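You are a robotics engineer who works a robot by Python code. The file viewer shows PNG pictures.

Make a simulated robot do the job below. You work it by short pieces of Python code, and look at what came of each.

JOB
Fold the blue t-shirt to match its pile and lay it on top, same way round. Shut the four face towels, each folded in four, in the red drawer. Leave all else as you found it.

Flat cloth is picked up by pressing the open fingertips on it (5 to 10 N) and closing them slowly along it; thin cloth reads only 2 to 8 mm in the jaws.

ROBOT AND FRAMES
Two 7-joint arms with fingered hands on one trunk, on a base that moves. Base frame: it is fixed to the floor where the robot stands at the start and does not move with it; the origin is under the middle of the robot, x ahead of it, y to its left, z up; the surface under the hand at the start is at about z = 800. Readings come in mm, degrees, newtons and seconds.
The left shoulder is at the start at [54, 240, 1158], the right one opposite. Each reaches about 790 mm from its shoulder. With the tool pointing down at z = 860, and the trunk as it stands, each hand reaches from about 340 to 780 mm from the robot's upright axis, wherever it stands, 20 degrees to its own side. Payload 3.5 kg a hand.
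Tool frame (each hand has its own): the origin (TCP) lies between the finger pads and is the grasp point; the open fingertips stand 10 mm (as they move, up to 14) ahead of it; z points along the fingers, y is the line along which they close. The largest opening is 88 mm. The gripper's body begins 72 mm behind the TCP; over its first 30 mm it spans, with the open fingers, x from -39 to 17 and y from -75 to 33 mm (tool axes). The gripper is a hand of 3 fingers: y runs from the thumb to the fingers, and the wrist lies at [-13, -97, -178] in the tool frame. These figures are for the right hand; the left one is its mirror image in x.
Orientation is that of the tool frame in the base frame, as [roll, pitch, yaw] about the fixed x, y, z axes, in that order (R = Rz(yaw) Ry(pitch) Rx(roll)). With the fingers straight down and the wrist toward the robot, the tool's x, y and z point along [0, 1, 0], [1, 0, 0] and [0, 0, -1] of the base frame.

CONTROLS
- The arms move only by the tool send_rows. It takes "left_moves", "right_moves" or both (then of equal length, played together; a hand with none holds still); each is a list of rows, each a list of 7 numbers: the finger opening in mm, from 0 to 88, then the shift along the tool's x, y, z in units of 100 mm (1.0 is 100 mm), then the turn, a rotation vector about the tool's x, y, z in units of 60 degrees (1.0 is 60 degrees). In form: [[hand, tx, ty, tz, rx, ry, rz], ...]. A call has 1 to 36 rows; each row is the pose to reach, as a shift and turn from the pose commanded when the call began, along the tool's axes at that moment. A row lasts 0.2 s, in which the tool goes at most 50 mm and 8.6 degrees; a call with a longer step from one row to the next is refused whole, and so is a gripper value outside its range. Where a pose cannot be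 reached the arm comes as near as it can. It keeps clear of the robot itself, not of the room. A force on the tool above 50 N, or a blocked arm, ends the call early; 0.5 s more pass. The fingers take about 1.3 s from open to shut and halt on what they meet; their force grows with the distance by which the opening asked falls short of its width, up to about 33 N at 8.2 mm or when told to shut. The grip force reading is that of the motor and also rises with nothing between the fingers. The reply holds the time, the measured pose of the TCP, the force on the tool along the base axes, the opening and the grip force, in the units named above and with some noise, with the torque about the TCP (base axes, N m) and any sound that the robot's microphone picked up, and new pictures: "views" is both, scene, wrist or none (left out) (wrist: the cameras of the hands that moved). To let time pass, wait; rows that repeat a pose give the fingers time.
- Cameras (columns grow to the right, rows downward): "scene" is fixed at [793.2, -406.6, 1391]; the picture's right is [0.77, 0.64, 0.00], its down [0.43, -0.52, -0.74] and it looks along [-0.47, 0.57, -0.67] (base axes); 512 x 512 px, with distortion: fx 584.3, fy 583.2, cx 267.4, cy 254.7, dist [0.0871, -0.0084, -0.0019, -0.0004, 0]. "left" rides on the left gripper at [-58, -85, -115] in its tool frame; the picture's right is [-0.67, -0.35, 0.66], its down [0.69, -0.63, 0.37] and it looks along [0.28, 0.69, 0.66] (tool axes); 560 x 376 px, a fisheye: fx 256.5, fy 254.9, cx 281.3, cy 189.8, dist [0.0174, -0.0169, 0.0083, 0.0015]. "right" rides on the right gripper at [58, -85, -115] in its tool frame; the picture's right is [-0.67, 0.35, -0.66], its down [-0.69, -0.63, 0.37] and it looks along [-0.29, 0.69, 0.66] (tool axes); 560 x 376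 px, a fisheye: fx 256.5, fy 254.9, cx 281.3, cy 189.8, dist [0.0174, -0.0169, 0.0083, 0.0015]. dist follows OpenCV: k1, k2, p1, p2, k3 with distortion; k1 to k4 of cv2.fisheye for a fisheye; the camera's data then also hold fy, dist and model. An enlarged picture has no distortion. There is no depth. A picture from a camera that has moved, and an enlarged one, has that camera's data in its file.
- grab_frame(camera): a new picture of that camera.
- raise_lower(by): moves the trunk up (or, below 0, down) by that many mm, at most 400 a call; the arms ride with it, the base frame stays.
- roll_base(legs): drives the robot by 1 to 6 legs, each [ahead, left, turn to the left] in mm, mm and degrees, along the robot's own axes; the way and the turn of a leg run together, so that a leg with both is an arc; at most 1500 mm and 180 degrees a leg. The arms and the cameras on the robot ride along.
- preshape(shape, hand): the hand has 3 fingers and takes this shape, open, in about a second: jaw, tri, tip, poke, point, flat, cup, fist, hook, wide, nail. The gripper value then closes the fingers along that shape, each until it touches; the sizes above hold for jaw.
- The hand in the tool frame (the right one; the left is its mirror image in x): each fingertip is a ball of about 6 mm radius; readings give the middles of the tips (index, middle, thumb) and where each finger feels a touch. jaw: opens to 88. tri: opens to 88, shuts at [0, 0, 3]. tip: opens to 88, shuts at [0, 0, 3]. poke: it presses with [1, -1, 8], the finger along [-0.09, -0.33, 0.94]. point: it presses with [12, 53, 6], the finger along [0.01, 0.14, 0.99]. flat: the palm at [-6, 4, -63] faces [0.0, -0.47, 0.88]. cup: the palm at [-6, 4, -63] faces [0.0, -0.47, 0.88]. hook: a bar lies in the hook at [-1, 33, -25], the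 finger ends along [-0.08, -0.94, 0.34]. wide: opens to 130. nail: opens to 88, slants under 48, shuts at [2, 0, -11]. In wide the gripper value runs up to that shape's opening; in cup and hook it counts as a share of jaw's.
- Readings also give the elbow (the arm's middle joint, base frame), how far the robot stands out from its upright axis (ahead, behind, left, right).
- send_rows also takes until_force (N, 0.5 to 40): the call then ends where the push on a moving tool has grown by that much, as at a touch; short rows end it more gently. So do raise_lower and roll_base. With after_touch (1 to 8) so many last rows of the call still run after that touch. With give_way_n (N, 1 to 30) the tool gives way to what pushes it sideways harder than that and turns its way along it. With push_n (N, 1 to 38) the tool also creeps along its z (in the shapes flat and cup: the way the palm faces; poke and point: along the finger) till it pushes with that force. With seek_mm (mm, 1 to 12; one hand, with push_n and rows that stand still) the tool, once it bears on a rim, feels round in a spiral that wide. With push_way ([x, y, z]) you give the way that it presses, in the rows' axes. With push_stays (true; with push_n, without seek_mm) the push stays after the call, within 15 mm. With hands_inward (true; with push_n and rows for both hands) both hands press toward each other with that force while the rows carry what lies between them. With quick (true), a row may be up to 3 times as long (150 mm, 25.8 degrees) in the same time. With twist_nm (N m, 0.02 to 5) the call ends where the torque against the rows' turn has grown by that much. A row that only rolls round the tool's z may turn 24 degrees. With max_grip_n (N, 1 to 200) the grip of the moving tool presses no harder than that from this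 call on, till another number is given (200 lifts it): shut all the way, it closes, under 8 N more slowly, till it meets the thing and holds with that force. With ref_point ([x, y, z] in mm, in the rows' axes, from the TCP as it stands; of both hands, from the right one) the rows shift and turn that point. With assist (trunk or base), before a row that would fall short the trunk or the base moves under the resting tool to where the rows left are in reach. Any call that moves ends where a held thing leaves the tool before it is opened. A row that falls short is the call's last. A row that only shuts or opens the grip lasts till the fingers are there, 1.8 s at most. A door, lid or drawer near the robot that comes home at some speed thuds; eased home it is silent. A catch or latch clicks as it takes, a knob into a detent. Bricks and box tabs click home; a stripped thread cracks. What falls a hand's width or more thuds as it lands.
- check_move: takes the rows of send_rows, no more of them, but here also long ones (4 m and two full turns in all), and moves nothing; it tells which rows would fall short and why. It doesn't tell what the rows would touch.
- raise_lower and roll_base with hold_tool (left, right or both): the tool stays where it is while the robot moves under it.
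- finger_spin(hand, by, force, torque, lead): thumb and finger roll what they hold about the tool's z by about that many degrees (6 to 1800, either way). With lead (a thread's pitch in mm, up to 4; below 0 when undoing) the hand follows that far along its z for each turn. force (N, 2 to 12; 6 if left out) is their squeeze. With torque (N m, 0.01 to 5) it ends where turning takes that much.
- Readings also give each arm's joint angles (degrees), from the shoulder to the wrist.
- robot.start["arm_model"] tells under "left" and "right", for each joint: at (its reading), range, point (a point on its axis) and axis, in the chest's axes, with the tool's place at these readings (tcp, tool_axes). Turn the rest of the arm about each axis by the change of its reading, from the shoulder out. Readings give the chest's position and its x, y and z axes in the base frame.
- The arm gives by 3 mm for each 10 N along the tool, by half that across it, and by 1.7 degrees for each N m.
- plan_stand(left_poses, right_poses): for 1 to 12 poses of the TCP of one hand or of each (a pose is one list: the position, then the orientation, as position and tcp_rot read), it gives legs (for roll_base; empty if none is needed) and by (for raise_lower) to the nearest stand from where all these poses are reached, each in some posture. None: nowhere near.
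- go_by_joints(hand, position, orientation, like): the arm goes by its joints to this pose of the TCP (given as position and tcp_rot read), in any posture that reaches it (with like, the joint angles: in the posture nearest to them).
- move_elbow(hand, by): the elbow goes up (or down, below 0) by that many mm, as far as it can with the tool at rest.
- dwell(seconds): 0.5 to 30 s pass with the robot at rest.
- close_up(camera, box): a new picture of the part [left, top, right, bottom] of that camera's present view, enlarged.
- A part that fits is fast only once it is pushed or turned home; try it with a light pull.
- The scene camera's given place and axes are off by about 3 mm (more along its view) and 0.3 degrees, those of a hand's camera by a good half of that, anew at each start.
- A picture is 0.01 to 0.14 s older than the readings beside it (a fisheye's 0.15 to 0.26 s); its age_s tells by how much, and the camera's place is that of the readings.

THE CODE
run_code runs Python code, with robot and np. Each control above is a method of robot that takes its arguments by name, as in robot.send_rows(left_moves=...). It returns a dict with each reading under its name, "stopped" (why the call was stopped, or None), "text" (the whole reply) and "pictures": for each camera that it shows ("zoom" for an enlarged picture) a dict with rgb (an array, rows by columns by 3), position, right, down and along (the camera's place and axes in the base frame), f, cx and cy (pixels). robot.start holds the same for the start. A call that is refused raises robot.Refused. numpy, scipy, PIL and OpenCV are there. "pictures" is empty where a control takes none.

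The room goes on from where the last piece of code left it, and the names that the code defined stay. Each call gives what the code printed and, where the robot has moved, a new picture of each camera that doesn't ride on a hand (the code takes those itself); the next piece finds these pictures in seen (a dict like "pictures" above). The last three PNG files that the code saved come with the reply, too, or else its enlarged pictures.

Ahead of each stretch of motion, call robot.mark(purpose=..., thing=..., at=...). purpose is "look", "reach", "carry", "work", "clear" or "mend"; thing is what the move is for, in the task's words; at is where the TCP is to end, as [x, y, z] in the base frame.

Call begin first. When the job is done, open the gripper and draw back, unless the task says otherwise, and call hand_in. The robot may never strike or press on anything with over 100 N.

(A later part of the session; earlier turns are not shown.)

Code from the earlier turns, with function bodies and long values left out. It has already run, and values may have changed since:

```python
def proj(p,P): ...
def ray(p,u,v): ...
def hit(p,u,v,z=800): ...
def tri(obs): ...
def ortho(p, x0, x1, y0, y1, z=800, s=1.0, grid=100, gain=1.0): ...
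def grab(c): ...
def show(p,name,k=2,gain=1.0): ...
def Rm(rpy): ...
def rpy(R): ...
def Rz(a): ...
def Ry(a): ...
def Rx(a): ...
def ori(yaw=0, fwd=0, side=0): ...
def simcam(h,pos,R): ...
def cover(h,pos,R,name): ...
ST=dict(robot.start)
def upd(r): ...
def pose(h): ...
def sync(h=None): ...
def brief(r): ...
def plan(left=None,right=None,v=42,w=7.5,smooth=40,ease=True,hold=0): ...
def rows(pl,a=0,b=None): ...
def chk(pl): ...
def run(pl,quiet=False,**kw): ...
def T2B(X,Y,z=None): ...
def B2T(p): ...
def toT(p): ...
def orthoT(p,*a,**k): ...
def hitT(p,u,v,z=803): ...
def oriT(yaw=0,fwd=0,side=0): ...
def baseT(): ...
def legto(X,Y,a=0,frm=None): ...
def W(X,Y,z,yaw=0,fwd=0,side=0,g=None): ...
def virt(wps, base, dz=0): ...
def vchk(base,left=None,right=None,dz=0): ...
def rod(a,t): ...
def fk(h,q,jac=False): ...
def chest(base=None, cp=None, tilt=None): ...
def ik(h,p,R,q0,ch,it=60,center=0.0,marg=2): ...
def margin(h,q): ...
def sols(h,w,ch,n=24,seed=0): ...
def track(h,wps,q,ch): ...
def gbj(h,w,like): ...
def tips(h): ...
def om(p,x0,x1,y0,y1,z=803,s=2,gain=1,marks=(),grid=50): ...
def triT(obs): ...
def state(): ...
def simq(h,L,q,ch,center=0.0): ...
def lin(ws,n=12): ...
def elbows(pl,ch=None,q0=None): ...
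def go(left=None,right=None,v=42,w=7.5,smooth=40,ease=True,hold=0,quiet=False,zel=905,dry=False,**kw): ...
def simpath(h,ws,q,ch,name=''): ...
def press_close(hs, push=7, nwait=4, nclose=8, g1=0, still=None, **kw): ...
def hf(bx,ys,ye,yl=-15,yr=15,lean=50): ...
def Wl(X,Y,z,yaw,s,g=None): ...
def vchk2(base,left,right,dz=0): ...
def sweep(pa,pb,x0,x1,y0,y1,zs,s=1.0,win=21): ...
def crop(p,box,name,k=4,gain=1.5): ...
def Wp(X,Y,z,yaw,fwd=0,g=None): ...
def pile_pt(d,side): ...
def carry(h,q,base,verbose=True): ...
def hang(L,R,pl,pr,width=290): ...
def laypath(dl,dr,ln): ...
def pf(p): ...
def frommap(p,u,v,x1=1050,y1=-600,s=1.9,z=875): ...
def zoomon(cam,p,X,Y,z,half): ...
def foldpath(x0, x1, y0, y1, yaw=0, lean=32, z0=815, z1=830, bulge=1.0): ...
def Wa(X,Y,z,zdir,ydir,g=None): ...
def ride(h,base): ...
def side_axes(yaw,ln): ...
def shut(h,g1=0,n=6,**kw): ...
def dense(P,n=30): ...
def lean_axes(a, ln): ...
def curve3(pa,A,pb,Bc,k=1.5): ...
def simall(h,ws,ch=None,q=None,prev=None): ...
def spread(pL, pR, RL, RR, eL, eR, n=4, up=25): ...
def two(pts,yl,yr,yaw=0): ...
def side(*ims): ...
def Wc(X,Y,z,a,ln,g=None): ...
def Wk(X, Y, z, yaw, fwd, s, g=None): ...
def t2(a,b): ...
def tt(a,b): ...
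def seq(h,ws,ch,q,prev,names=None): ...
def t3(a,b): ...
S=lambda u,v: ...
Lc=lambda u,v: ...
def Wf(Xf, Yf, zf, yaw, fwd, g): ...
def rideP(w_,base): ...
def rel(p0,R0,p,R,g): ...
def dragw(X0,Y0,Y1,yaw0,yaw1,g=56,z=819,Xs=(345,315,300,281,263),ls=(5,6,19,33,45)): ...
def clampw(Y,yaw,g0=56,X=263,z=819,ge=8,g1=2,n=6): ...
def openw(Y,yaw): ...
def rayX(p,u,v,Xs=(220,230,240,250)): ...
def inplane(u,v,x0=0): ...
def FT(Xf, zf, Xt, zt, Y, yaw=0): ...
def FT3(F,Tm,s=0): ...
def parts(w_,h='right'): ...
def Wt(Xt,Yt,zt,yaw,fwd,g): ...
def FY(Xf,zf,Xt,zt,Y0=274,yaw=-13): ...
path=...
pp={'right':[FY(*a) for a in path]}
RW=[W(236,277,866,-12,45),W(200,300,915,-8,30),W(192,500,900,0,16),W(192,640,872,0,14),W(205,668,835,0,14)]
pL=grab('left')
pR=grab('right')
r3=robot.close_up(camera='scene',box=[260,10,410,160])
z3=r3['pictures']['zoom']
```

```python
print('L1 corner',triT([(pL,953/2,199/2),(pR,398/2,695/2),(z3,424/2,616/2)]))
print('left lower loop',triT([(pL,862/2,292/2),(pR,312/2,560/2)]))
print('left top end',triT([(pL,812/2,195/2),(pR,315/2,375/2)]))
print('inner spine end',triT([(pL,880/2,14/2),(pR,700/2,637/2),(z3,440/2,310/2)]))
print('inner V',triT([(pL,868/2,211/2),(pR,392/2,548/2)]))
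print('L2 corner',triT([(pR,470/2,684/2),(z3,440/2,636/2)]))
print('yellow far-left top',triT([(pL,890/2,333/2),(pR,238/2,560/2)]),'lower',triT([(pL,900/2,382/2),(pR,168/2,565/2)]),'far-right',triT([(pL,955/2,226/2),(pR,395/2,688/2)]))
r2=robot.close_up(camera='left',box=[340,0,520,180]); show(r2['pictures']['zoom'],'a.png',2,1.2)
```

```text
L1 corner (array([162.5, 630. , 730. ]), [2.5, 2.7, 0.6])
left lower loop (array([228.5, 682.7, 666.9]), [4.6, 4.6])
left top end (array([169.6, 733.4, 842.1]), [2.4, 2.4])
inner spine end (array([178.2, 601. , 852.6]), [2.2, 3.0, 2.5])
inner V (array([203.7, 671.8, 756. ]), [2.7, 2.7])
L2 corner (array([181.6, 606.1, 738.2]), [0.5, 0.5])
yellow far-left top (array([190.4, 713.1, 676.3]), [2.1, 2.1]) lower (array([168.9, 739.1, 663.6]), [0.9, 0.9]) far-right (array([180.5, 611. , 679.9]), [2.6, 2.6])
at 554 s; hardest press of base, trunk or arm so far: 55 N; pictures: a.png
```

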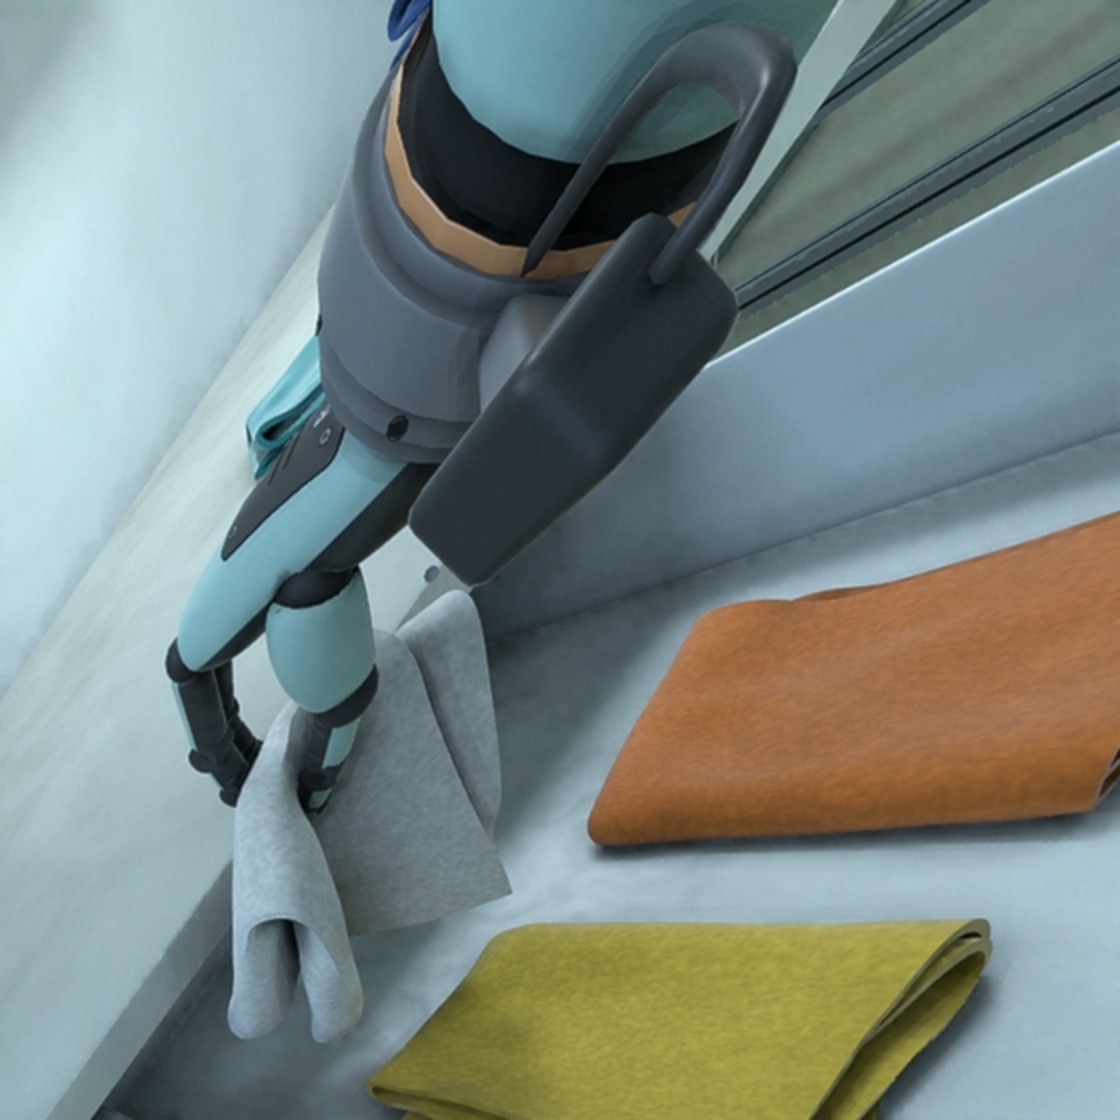

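```python
RW=[W(226,664,800,8,14),W(229,662,774,12,14),W(180,664,772,12,14),W(135,667,760,9,13),W(98,668,735,5,11),W(72,668,704,2,8)]
pp=go(None,RW,v=20,smooth=12,dry=True); print(parts(RW[-1]))
r=go(None,RW,v=20,smooth=12)
pL=grab('left'); pR=grab('right'); show(pL,'a.png',2,1.1); show(pR,'b.png',2,1.5)
r3=robot.close_up(camera='scene',box=[240,20,380,160]); z3=r3['pictures']['zoom']; show(z3,'c.png',2,1.0)
```

```text
every row is in reach 14 rows
  right {'zmin': None, 'last': array([-63., 383., 969.]), 'err': 0, 'marg': 43, 'wrist': 867, 'q': array([ 53.,  21., -89.,  93.,  28., -93., 129.])}
{'tcp': [72.0, 668.0, 704.0], 'cam': [-30.0, 722.0, 806.0], 'wrist': [-48.0, 651.0, 867.0], 'body': [-12.0, 665.0, 765.0]}
t=556.7 stop=None
 L p=[30.2, 890.9, 890.3] rot=[172.0, 0.2, 80.7] F=[0.1, 0.4, -0.9] open=60.0 gf=0.0
 R p=[-4.9, 671.0, 704.1] rot=[172.3, 0.1, 98.5] F=[1.7, -2.3, 1.3] open=8.9 gf=9.1
 right joints allow a turn about the tool's z of: [60.0, -220.0]
 hardest press of base, trunk or arm so far: 55 N
 stops so far: 2
at 557 s; hardest press of base, trunk or arm so far: 55 N; pictures: scene, a.png, b.png, c.png
```

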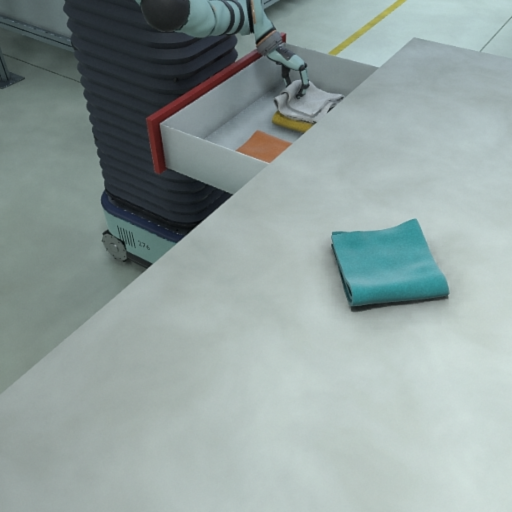

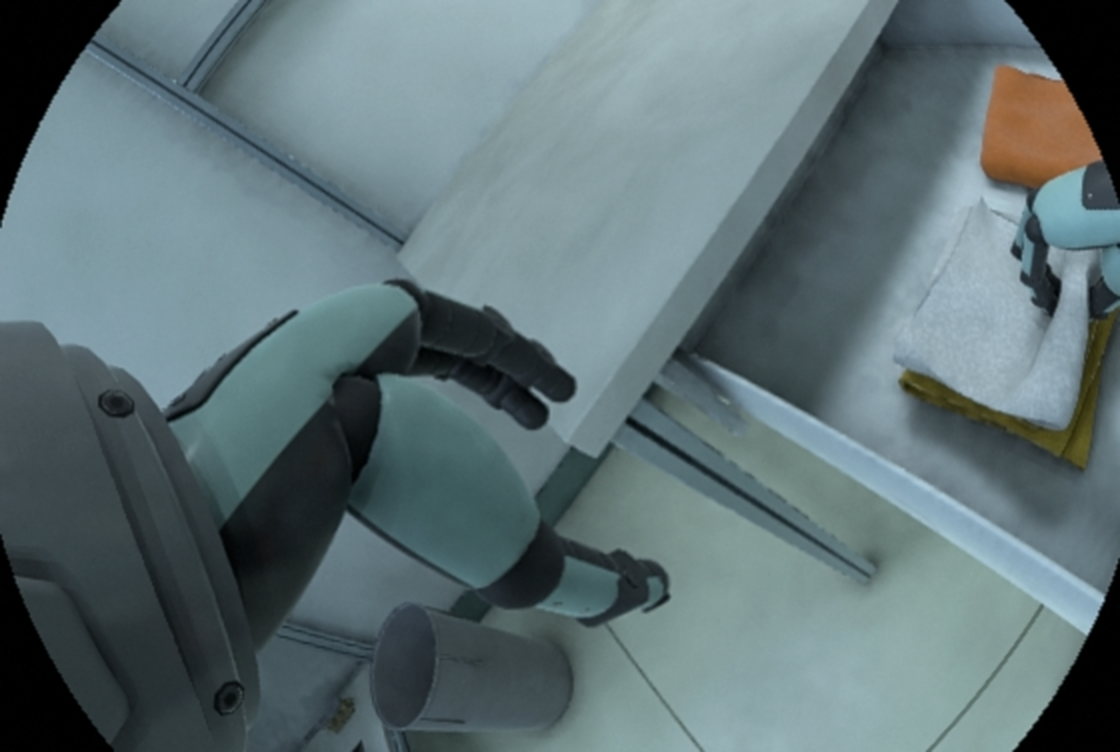

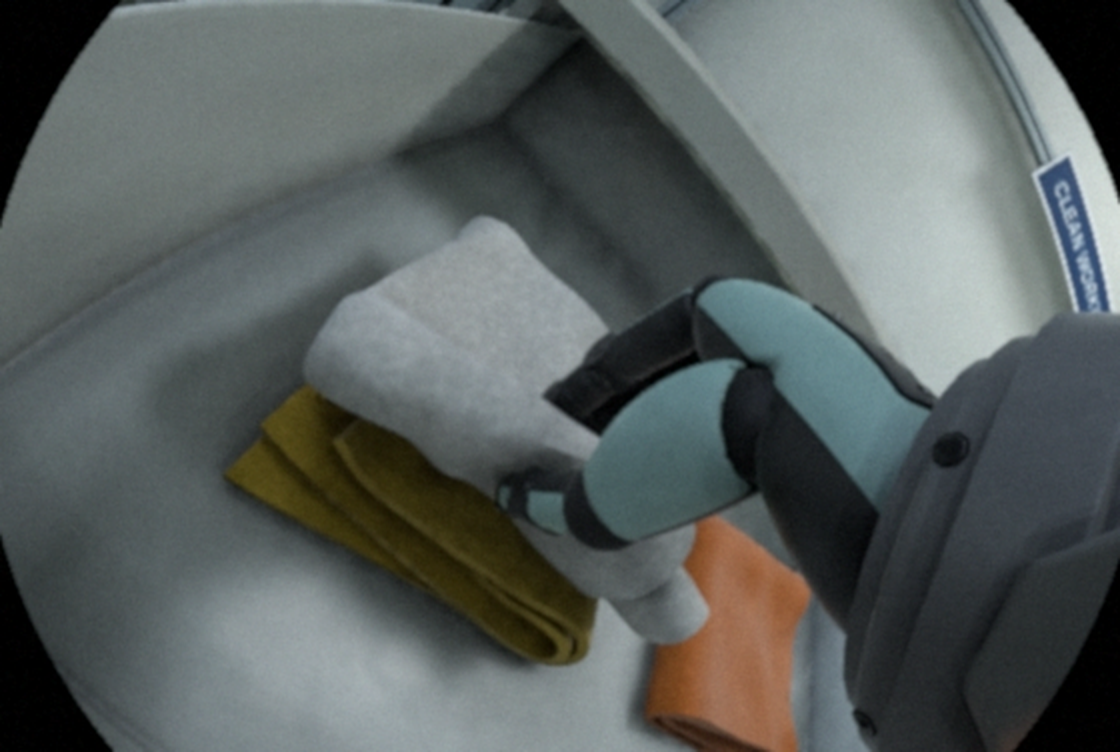

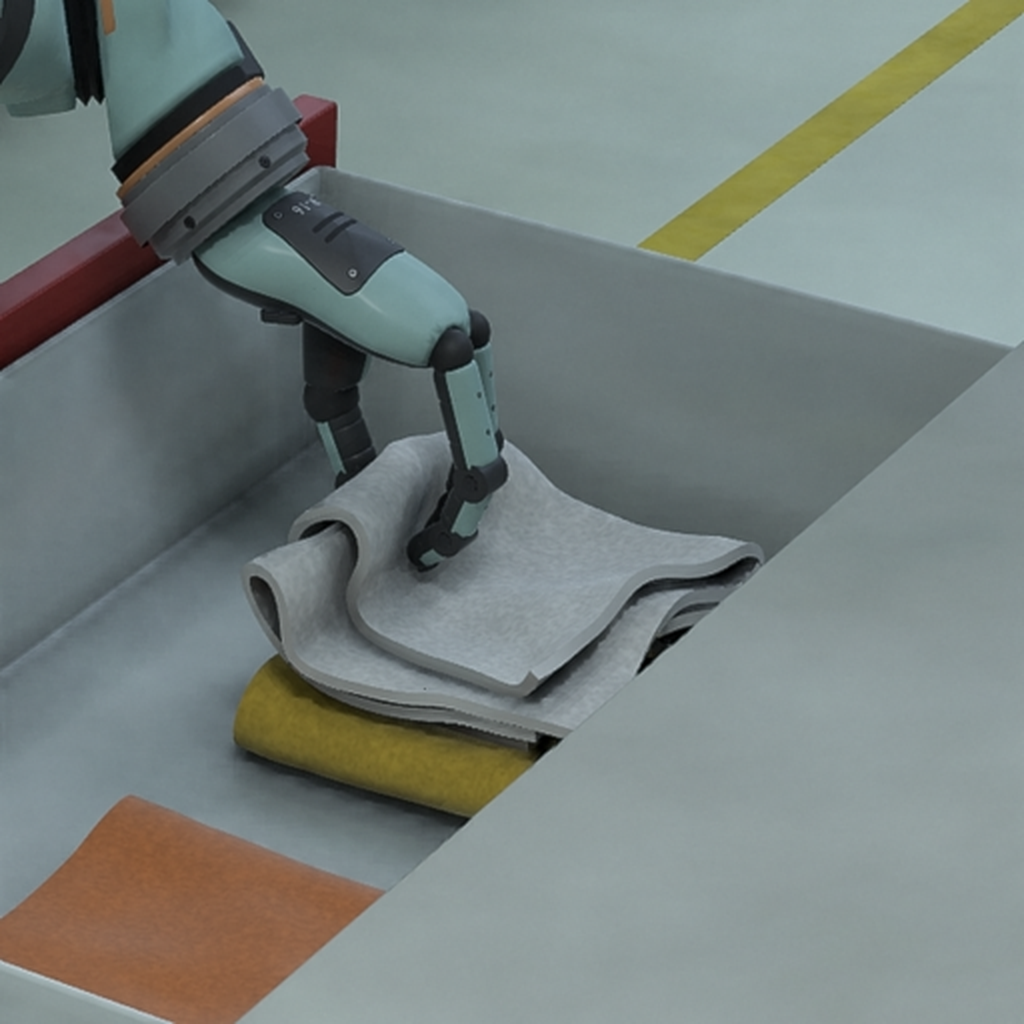

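```python
robot.mark(purpose='clear',thing='white face towel',at=T2B(110,610,835).tolist())
relp=[(70,668,703,16,8),(66,668,704,28,7),(61,668,707,40,6),(57,668,713,50,5),(56,668,726,58,5),(60,666,752,60,5),(72,656,785,60,6),(92,635,815,60,7),(110,610,835,60,8)]
pp={'right':[W(X,Y,z,2,ln,g=g) for X,Y,z,g,ln in relp]}
print(chk(pp),elbows(pp)); r=run(pp)
pL=grab('left'); pR=grab('right'); show(pL,'a.png',2,1.1); show(pR,'b.png',2,1.5)
r3=robot.close_up(camera='scene',box=[240,20,380,160]); z3=r3['pictures']['zoom']; show(z3,'c.png',2,1.0)
```

```text
every row is in reach {'right': {'zmin': None, 'last': array([ -40.,  310., 1036.]), 'err': 0, 'marg': 29, 'wrist': 866, 'q': array([  61.,   38.,  -77.,  115.,   46., -102.,  123.])}}
t=559.1 stop=None
 L p=[30.1, 890.9, 890.0] rot=[172.0, 0.2, 80.7] F=[0.0, 0.4, 0.3] open=60.0 gf=0.1
 R p=[40.0, 618.4, 835.7] rot=[171.9, 0.1, 98.7] F=[0.2, -0.6, 3.1] open=61.2 gf=0.1
 right joints allow a turn about the tool's z of: [70.0, -220.0]
 hardest press of base, trunk or arm so far: 55 N
 stops so far: 2
at 559 s; hardest press of base, trunk or arm so far: 55 N; pictures: scene, a.png, b.png, c.png
```

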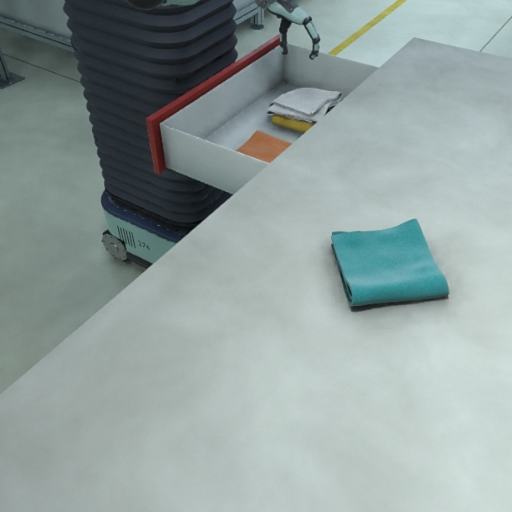

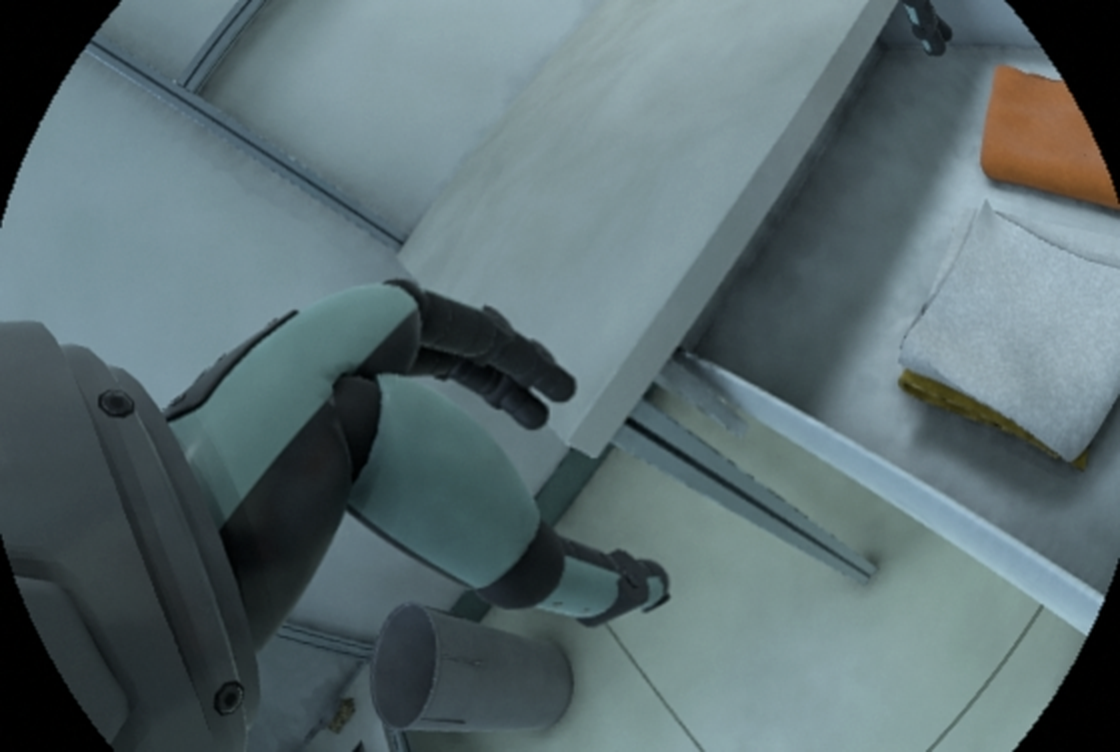

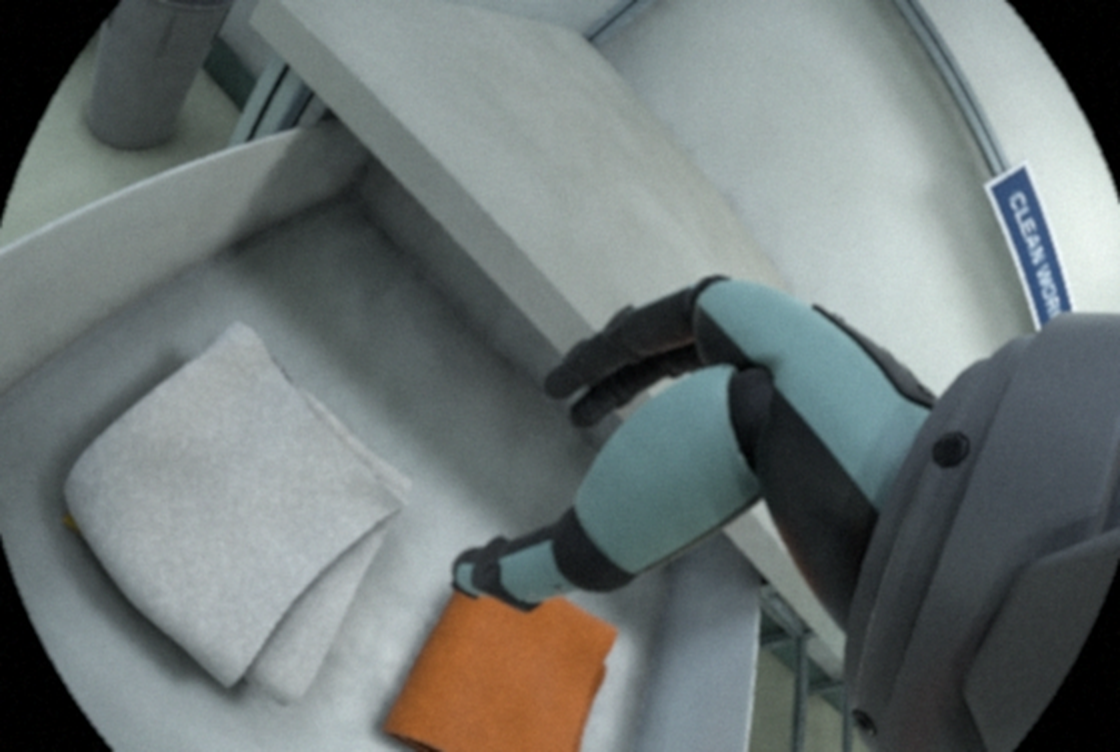

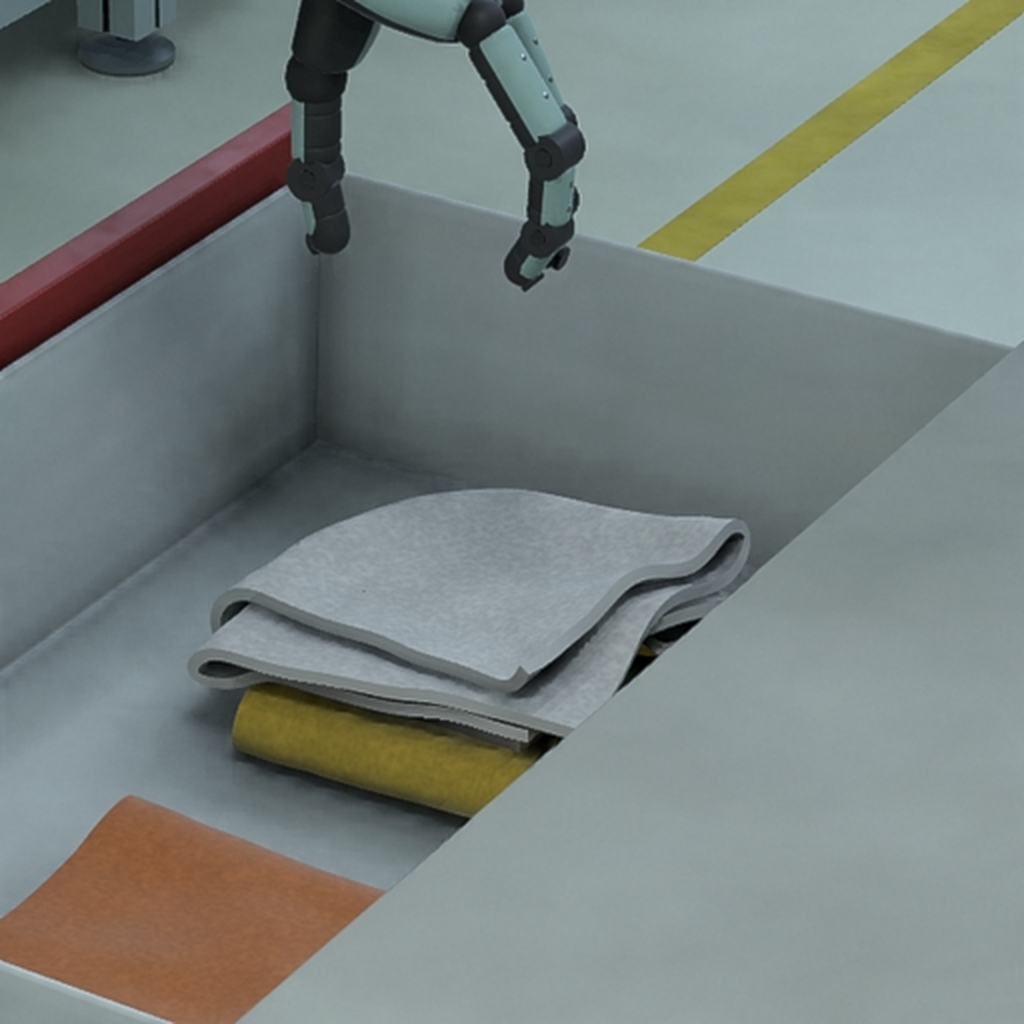

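```python
print('far-left loop top',triT([(pL,903/2,358/2),(pR,238/2,324/2),(z3,738/2,520/2)]))
print('L4 corner',triT([(pL,986/2,201/2),(pR,400/2,511/2),(z3,520/2,668/2)]))
print('outer spine end',triT([(pR,230/2,686/2),(z3,215/2,615/2)]),'inner',triT([(pR,295/2,702/2),(z3,190/2,665/2)]))
r4=robot.close_up(camera='scene',box=[320,195,460,325]); z4=r4['pictures']['zoom']; show(z4,'a.png',2,1.1)
side(om(z4,420,680,-20,250,z=803,s=2.2),om(z4,420,680,-20,250,z=825,s=2.2)).save('b.png')
om(pR,-20,240,360,780,z=690,s=2.2,gain=1.5).save('c.png')
```

```text
far-left loop top (array([156.6, 737.6, 705.3]), [1.1, 1.0, 0.9])
L4 corner (array([147.1, 605.8, 708.1]), [2.0, 2.2, 0.6])
outer spine end (array([ 22.2, 621.5, 683.1]), [1.1, 1.1]) inner (array([ 33.6, 591. , 681.6]), [2.5, 2.5])
at 559 s; hardest press of base, trunk or arm so far: 55 N; pictures: a.png, b.png, c.png
```

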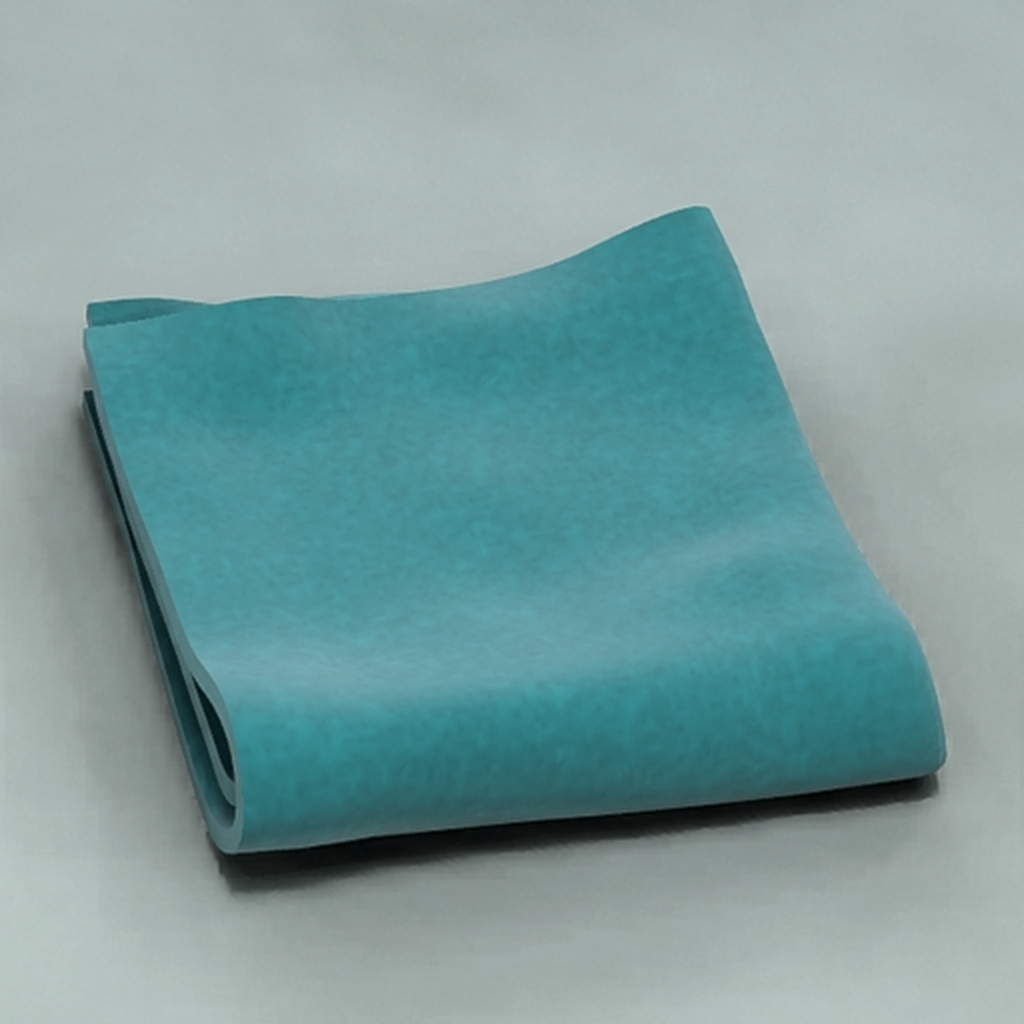

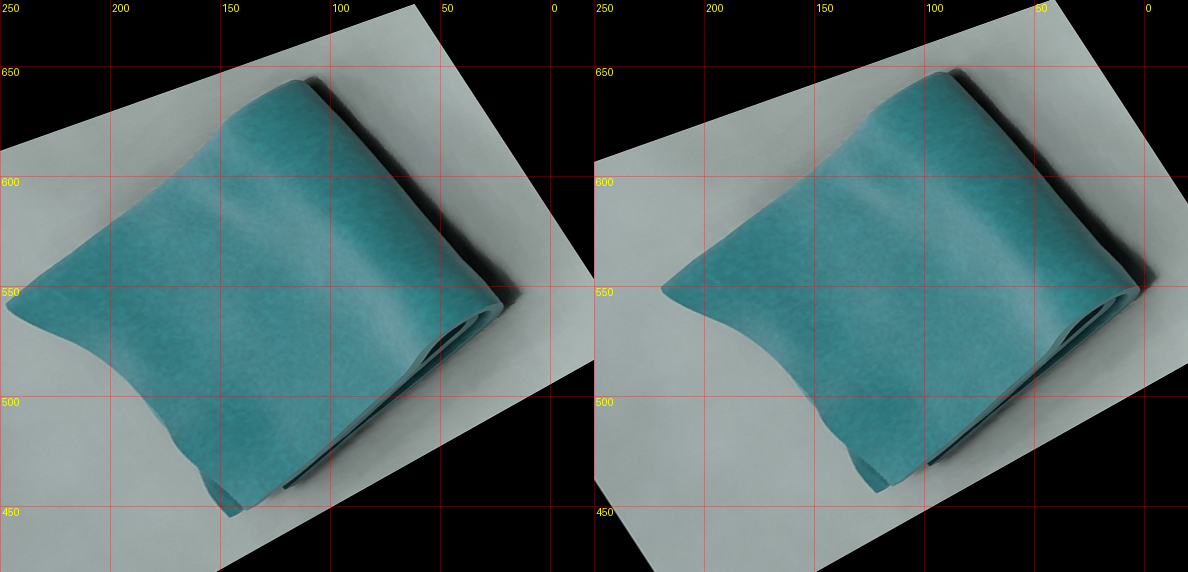

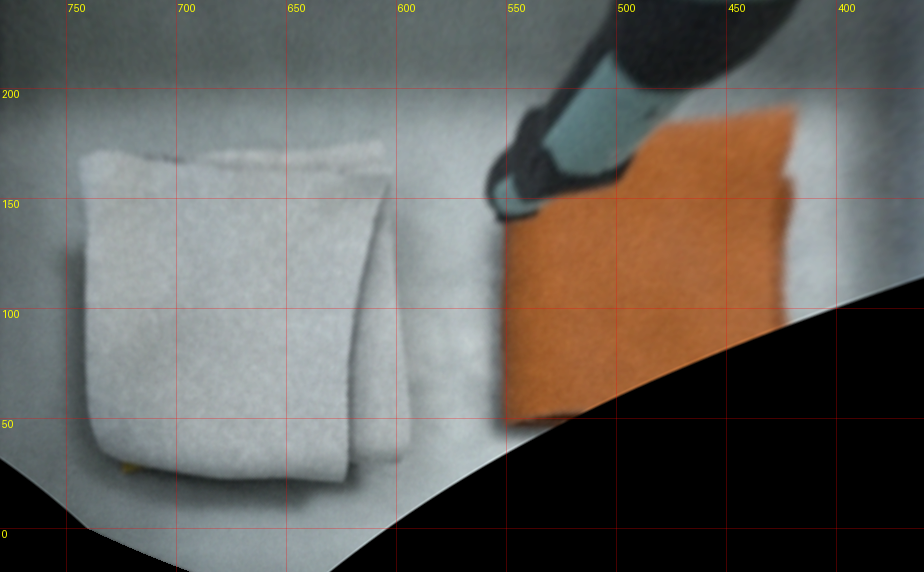

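```python
def Wm(X,Y,z,yaw,g=34,ln=3):  # both tips on the cloth, middle at X,Y, tip centres at height z
    p_,R_,_=W(X,Y,z,yaw,ln); return (p_-R_@np.array([0,0,2.5]),R_,g)
def tealseq(Bs,Yc=150):
    ch_=chest(Bs); pr_=ride('right',Bs)+(None,)
    print(Bs,'hand after roll',B2T(pr_[0]).round())
    ws=[Wm(330,200,865,12),Wm(503,118,855,10),Wm(503,118,816,10),Wm(420,140,816,-22),Wm(335,170,816,-55),Wm(335,170,850,-55),Wm(345,128,850,42),Wm(345,128,816,42),Wm(298,Yc,816,-35),Wm(290,Yc,848,-30),FY(279,846,199,820,Yc,0),FY(283,834,205,778,Yc,0),FY(286,825,245,767,Yc,0),FY(258,824,246,807,Yc,0),W(200,Yc+20,915,0,30)]
    return seq('right',ws,ch_,ST['right_joint angles'],pr_)
tealseq((-290,230,15));
print(robot.start['arm_model']['right'])
```

```text
(-290, 230, 15) hand after roll [164. 291. 835.]
[330. 200. 867.] err 0 marg 30 elbow [ 107.  -86. 1107.] zmin 1049.0 q [ 69.  52. -72.  93.  58. -71.  92.]
[503. 118. 857.] err 3 marg 13 elbow [ 123.   44. 1101.] zmin 1101.0 q [ 77.  29. -68.  15.  91. -42.  19.]
[503. 118. 818.] err 82 marg 2 elbow [ 106.   90. 1073.] zmin 1073.0 q [ 76.  19. -80.   4. 120. -38.  -3.]
[420. 140. 818.] err 6 marg 14 elbow [ 134.   25. 1160.] zmin 1085.0 q [  91.   36. -120.   58.   81.  -55.  118.]
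[335. 170. 818.] err 0 marg 13 elbow [ 130.   72. 1173.] zmin 1163.0 q [  96.   28. -122.   65.  105.  -85.  159.]
[335. 170. 852.] err 0 marg 12 elbow [ 131.   65. 1200.] zmin 1177.0 q [ 100.   31. -122.   70.  107.  -87.  160.]
[345. 128. 852.] err 0 marg 14 elbow [ 116.  -69. 1235.] zmin 1210.0 q [ 101.   57. -133.   85.   38.   -1.   83.]
[345. 128. 818.] err 0 marg 14 elbow [ 120.  -72. 1201.] zmin 1201.0 q [  94.   56. -127.   81.   36.   -3.   82.]
[298. 150. 818.] err 0 marg 15 elbow [ 131.  -22. 1157.] zmin 1157.0 q [  86.   45. -105.   90.   78.  -91.  157.]
[290. 150. 850.] err 0 marg 15 elbow [ 129.  -39. 1181.] zmin 1160.0 q [  90.   49. -105.   98.   78.  -92.  155.]
[238. 150. 835.] err 0 marg 14 elbow [ 118.  -76. 1164.] zmin 1164.0 q [  85.   55. -114.  118.   39.  -93.  158.]
[243. 150. 808.] err 0 marg 2 elbow [ 107.  -70. 1089.] zmin 1089.0 q [  71.   48. -112.  111.   26. -114.  170.]
[264. 150. 797.] err 0 marg 2 elbow [  71.  -75. 1014.] zmin 1014.0 q [  55.   43. -101.   95.    4. -120.  170.]
[250. 150. 817.] err 0 marg 2 elbow [  70.  -86. 1020.] zmin 1015.0 q [  54.   45. -100.  102.    5. -124.  168.]
[200. 170. 915.] err 0 marg 6 elbow [  87. -116. 1085.] zmin 1030.0 q [  62.   56.  -83.  133.   41. -127.  152.]
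{'at': [100.33, 57.77, -96.76, 111.74, -144.7, 73.36, -111.42], 'range': [[-66.0, 170.0], [-23.0, 147.0], [-147.0, 147.0], [2.0, 144.0], [-164.0, 164.0], [-164.0, 164.0], [-172.0, 172.0]], 'point': [[36.6, -173.0, 0.9], [56.2, -233.4, 23.4], [123.6, -285.9, 52.7], [299.9, -387.6, 114.7], [357.5, -314.6, 91.3], [422.4, -142.6, 28.0], [460.9, -142.7, -11.3]], 'axis': [[-0.0008, -0.9553, 0.2956], [0.1819, -0.2908, -0.9393], [0.7463, -0.5812, 0.3244], [-0.1053, 0.3782, 0.9197], [0.334, 0.8846, -0.3255], [-0.2272, 0.3117, -0.9226], [0.6993, -0.0015, -0.7148]], 'slides': [False, False, False, False, False, False, False], 'tcp': [541.3, -130.4, -136.0], 'tool_axes': [[-0.0022, 1.0, -0.0043], [0.9917, 0.0027, 0.1283], [0.1283, -0.004, -0.9917]]}
at 559 s; hardest press of base, trunk or arm so far: 55 N; pictures: none, as the robot has not moved
```

```python
def tealws(Yc,y1=(12,-45),y2=(50,-18),ys=12,X0=495,Y1=None):
    Y1=Yc+30 if Y1 is None else Y1
    return [Wm(330,200,865,y1[0]),Wm(X0,118,855,y1[0]),Wm(X0,118,816,y1[0]),Wm((X0+335)/2,(118+Y1)/2,816,(y1[0]+y1[1])/2),Wm(335,Y1,816,y1[1]),Wm(335,Y1,850,y1[1]),Wm(350,Y1-35,850,y2[0]),Wm(350,Y1-35,816,y2[0]),Wm(298,Yc,816,y2[1]),Wm(290,Yc,848,y2[1]),FY(279,846,199,820,Yc,ys),FY(283,834,205,778,Yc,ys),FY(286,825,245,767,Yc,ys),FY(258,824,246,807,Yc,ys),W(200,Yc+20,915,ys,30)]
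def quick(Bs,ws,cp=None,tilt=None):
    ch_=chest(Bs,cp,tilt); prev=ride('right',Bs)+(None,); q=ST['right_joint angles']; out=[]
    for w_ in ws:
        o=simq('right',lin([prev,w_],6),q,ch_); q=o[-1][0]; prev=w_
        out.append(f"{round(max(x[1] for x in o))}/{round(min(margin('right',x[0]) for x in o))}/{round(min(B2T(x[2])[2] for x in o))}")
    print(Bs,' '.join(out))
for Bs,Yc in(((-290,230,15),50),((-290,230,15),0),((-285,260,20),60),((-280,230,22),30),((-290,280,15),70)):
    quick(Bs,tealws(Yc))
quick((-343,400,0),tealws(150,ys=0,X0=485),(78,996),20)
```

```text
(-290, 230, 15) 0/31/1053 0/24/1100 17/9/1081 0/28/1099 0/18/1158 0/18/1175 0/2/1197 0/3/1210 0/19/1130 0/35/1134 0/22/1146 0/22/1086 0/12/1029 0/12/1031 0/4/1061
(-290, 230, 15) 0/31/1053 0/24/1100 17/9/1081 0/29/1099 0/21/1160 0/21/1180 0/2/1201 0/3/1206 0/14/1143 0/34/1146 0/23/1163 0/23/1104 0/7/1042 0/8/1044 0/5/1079
(-285, 260, 20) 0/29/1054 0/46/1112 0/38/1088 0/48/1098 0/20/1109 0/19/1112 0/30/1134 0/29/1154 55/2/1203 58/2/1226 42/2/1230 0/3/1160 0/9/1092 0/15/1094 2/2/1130
(-280, 230, 22) 0/29/1052 0/47/1113 0/45/1091 0/53/1097 0/18/1104 0/17/1107 0/36/1130 0/35/1152 51/2/1218 54/2/1227 38/2/1229 0/3/1158 0/9/1091 0/16/1093 10/2/1129
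(-290, 280, 15) 0/30/1055 0/28/1102 6/5/1080 58/2/1082 89/2/1088 97/2/1092 122/2/1107 68/2/1087 143/2/1086 156/2/1096 204/2/1046 204/2/938 167/2/921 137/2/921 260/2/924
(-343, 400, 0) 0/8/910 5/4/918 5/6/997 59/2/1008 90/2/1020 90/2/1023 108/2/1034 57/2/1014 138/2/1016 142/2/1033 216/2/1041 250/2/976 250/2/792 226/2/792 280/2/806
at 559 s; hardest press of base, trunk or arm so far: 55 N; pictures: none, as the robot has not moved
```

```python
for Bs,Yc in(((-300,255,20),60),((-285,215,20),40),((-290,230,15),50)):
    for y1,y2 in(((15,-45),(45,-20)),((20,-45),(35,-25))):
        print(Bs,y1,y2,vchk(Bs,None,tealws(Yc,y1,y2,ys=12)))
```

```text
(-300, 255, 20) (15, -45) (45, -20) right: every row is in reach
(-300, 255, 20) (20, -45) (35, -25) right: every row is in reach
(-285, 215, 20) (15, -45) (45, -20) right: every row is in reach
(-285, 215, 20) (20, -45) (35, -25) right: every row is in reach
(-290, 230, 15) (15, -45) (45, -20) right: right hand would fall short: row 3 (row 3: the arm is stretched; short by 17.0 mm and 0.0 degrees; another posture of the arm reaches the last pose; with assist the robot looks for a place from which the rows are in reach)
(-290, 230, 15) (20, -45) (35, -25) right: right hand would fall short: row 3 (row 3: the arm is stretched; short by 26.0 mm and 0.0 degrees; another posture of the arm reaches the last pose; with assist the robot looks for a place from which the rows are in reach)
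at 559 s; hardest press of base, trunk or arm so far: 55 N; pictures: scene
```

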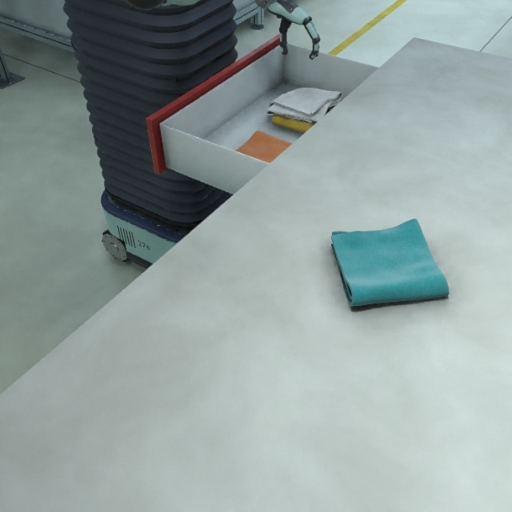

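```python
def clearance(b0,b1):
    l=legto(*b1,frm=b0); pos=np.array(b0[:2],float); th=b0[2]; worst=[]
    pts=[(-119,y) for y in(497,563,629)]+[(-78,y) for y in(302,400,480,700,827)]
    for i_ in range(51):
        m=[]
        for P_ in pts:
            d=Rz(-th)[:2,:2]@(np.array(P_)-pos)
            if abs(d[1])<215: m.append(d[0])
        worst.append(round(min(m)) if m else 999)
        pos=pos+Rz(th+l[2]/100)[:2,:2]@np.array(l[:2])/50; th+=l[2]/50
    return worst[::4]
print(baseT(),clearance(baseT(),(-292,218,20)))
print(clearance(baseT(),(-352,420,4)),clearance((-352,420,4),(-292,218,20)))
```

```text
[-344.7  665.4    0.4] [225, 222, 221, 221, 221, 223, 225, 228, 228, 227, 226, 227, 229]
[225, 225, 226, 226, 227, 228, 229, 230, 231, 233, 234, 235, 237] [238, 238, 238, 239, 240, 241, 243, 240, 238, 236, 234, 232, 230]
at 559 s; hardest press of base, trunk or arm so far: 55 N; pictures: none, as the robot has not moved
```

```python
robot.mark(purpose='reach',thing='teal face towel',at=Wm(500,118,858,18)[0].tolist())
r=upd(robot.roll_base(legs=[legto(-292,218,20)])); brief(r); sync(); state()
RW=[Wm(240,255,868,20,g=45),Wm(470,130,868,18,g=34)]
if not r['stopped']:
    go(None,RW,dry=True)
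    r=go(None,RW,smooth=40)
    pR=grab('right'); show(pR,'b.png',2,1.4)
    om(pR,400,680,-20,250,z=810,s=2.2,gain=1.4).save('c.png')
```

```text
t=562.3 stop=None
 L p=[18.0, 582.0, 890.4] rot=[172.0, 0.2, 100.0] F=[-0.7, 2.4, 0.4] open=60.0 gf=0.1
 R p=[117.3, 328.3, 835.2] rot=[171.9, 0.0, 118.0] F=[2.1, -1.5, 1.2] open=61.2 gf=0.0
 hardest press of base, trunk or arm so far: 55 N
 stops so far: 2
base [-294.6  211.9   19.9] chest local [   7.7    1.6 1168.1] tilt 6.9 travel [-244.0, 210.0] out [540.0, 250.0, 550.0, 420.0]
  left T [ 83.8 576.2 890.4] elbow [-289.4  719.4 1018. ] [29.1, 57.9, -31.1, 123.5, 55.1, -76.1, 63.1]
  right T [153.7 312.9 835.2] elbow [ 112.4  -20.9 1037. ] [60.7, 38.5, -77.0, 116.0, 46.0, -102.6, 123.3]
every row is in reach 10 rows
  right {'zmin': None, 'last': array([ 133.,  -56., 1115.]), 'err': 0, 'marg': 29, 'wrist': 1006, 'q': array([ 71.,  51., -71.,  54.,  80., -45.,  41.])}
t=565.3 stop=None
 L p=[18.0, 582.3, 890.4] rot=[172.0, 0.2, 100.0] F=[-0.5, 1.3, 0.1] open=60.0 gf=0.1
 R p=[452.0, 183.8, 869.7] rot=[176.9, -0.1, 114.8] F=[1.9, -3.1, 1.6] open=33.8 gf=0.0
 right joints allow a turn about the tool's z of: [70.0, -40.0]
 hardest press of base, trunk or arm so far: 55 N
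 stops so far: 2
at 565 s; hardest press of base, trunk or arm so far: 55 N; pictures: scene, b.png, c.png
```

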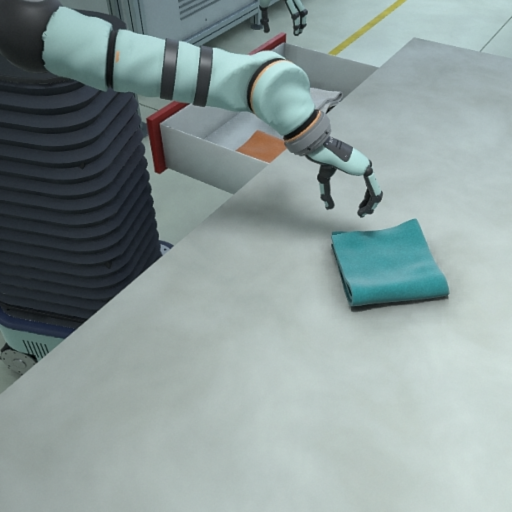

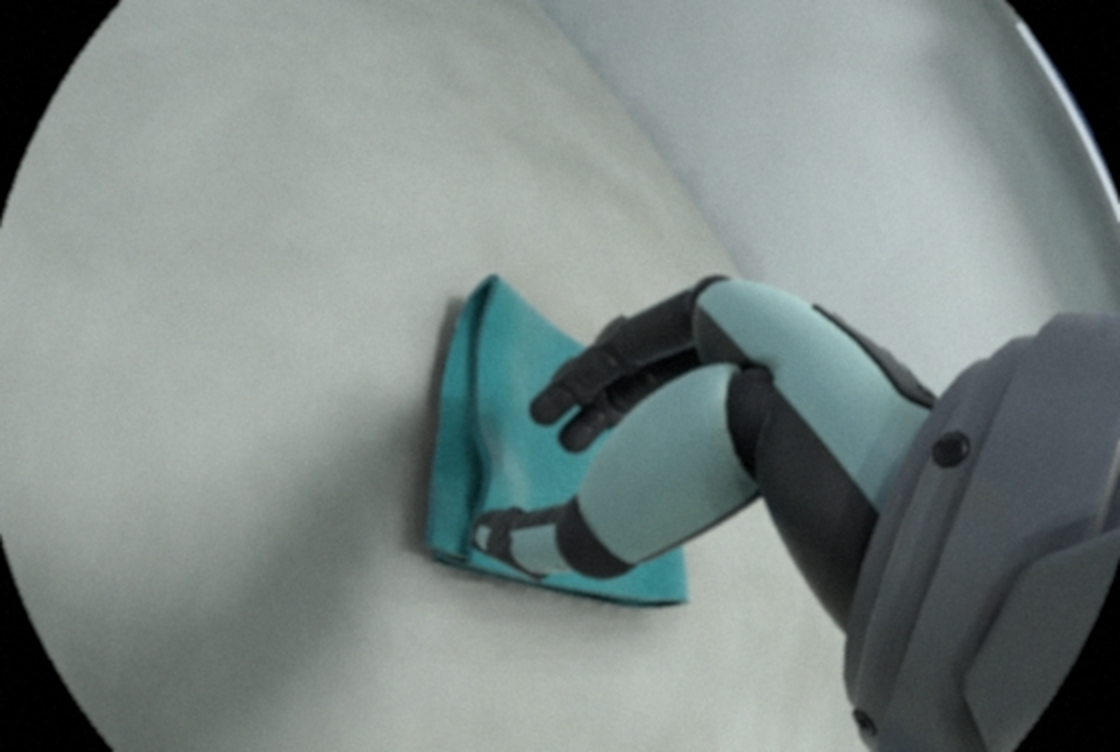

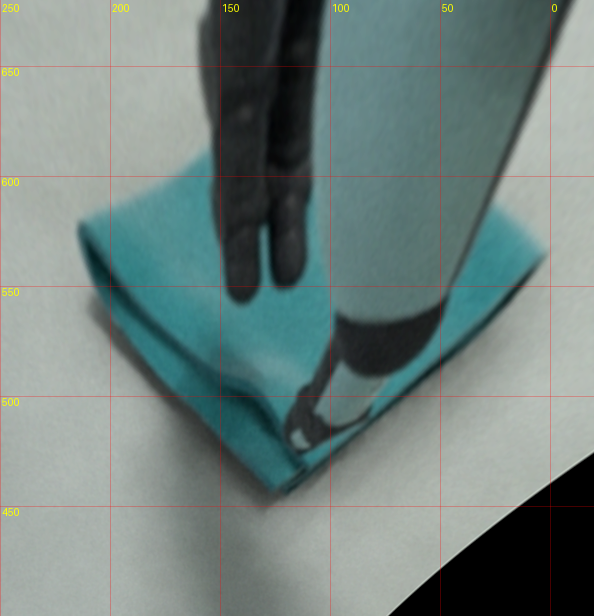

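```python
for X0,g,ln,y0 in((510,30,2,18),(505,26,4,15),(501,22,6,15),(498,20,8,12)):
    RW=[Wm(X0,116,845,y0,g,ln),Wm(X0,116,817,y0,g,ln),Wm(420,105,817,-15,g,3),Wm(335,85,817,-48,g,2)]
    print(X0,end=' '); go(None,RW,smooth=0,dry=True)
```

```text
510 right hand would fall short: row 2 (row 2: the arm is stretched; short by 8.0 mm and 0.0 degrees; another posture of the arm reaches the last pose; with assist the robot looks for a place from which the rows are in reach) 12 rows
  right {'zmin': None, 'last': array([ 142.,  -49., 1163.]), 'err': 23, 'marg': 14, 'wrist': 992, 'q': array([  84.,   53., -105.,   85.,   84.,  -90.,  158.])}
505 every row is in reach 12 rows
  right {'zmin': None, 'last': array([ 124.,  -79., 1100.]), 'err': 0, 'marg': 17, 'wrist': 990, 'q': array([  67.,   54.,  -77.,   85.,   78., -107.,  155.])}
501 every row is in reach 12 rows
  right {'zmin': None, 'last': array([ 118.,  -82., 1085.]), 'err': 0, 'marg': 18, 'wrist': 987, 'q': array([  63.,   53.,  -71.,   85.,   76., -110.,  154.])}
498 every row is in reach 11 rows
  right {'zmin': None, 'last': array([ 113.,  -83., 1072.]), 'err': 0, 'marg': 19, 'wrist': 984, 'q': array([  60.,   52.,  -66.,   85.,   74., -113.,  153.])}
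at 565 s; hardest press of base, trunk or arm so far: 55 N; pictures: scene
```

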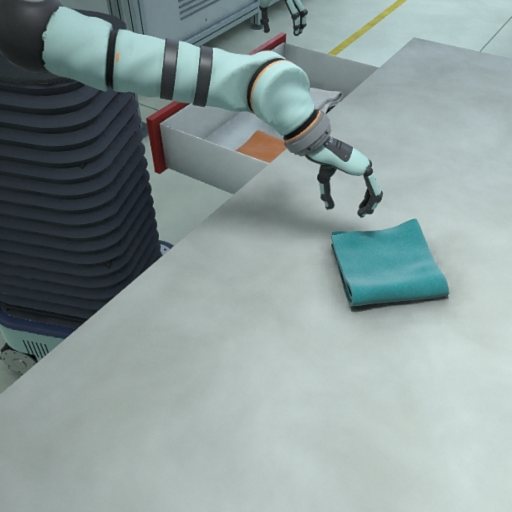

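```python
L_=[Wm(486,123,862,17,30,3),Wm(500,117,848,15,26,3)]+[Wm(504,115,z,15,26,3) for z in(834,824,819,817,817,817)]
pp={'right':L_}; print(chk(pp)); r=run(pp); print(tips('right'))
r4=robot.close_up(camera='scene',box=[310,185,460,325]); z4=r4['pictures']['zoom']; show(z4,'a.png',2,1.1)
```

```text
every row is in reach
t=567.4 stop=None
 L p=[17.2, 582.6, 890.4] rot=[172.0, 0.2, 100.0] F=[0.1, 1.2, -0.5] open=60.0 gf=0.0
 R p=[487.9, 173.4, 821.8] rot=[176.9, 0.3, 111.7] F=[2.5, -1.4, 10.5] open=23.3 gf=0.0
 right joints allow a turn about the tool's z of: [20.0, 0.0]
 hardest press of base, trunk or arm so far: 55 N
 stops so far: 2
[array([521.3, 127.3, 819. ]), array([525.7, 113. , 819.3]), array([486.7, 111.7, 817.7])]
at 567 s; hardest press of base, trunk or arm so far: 55 N; pictures: scene, a.png
```

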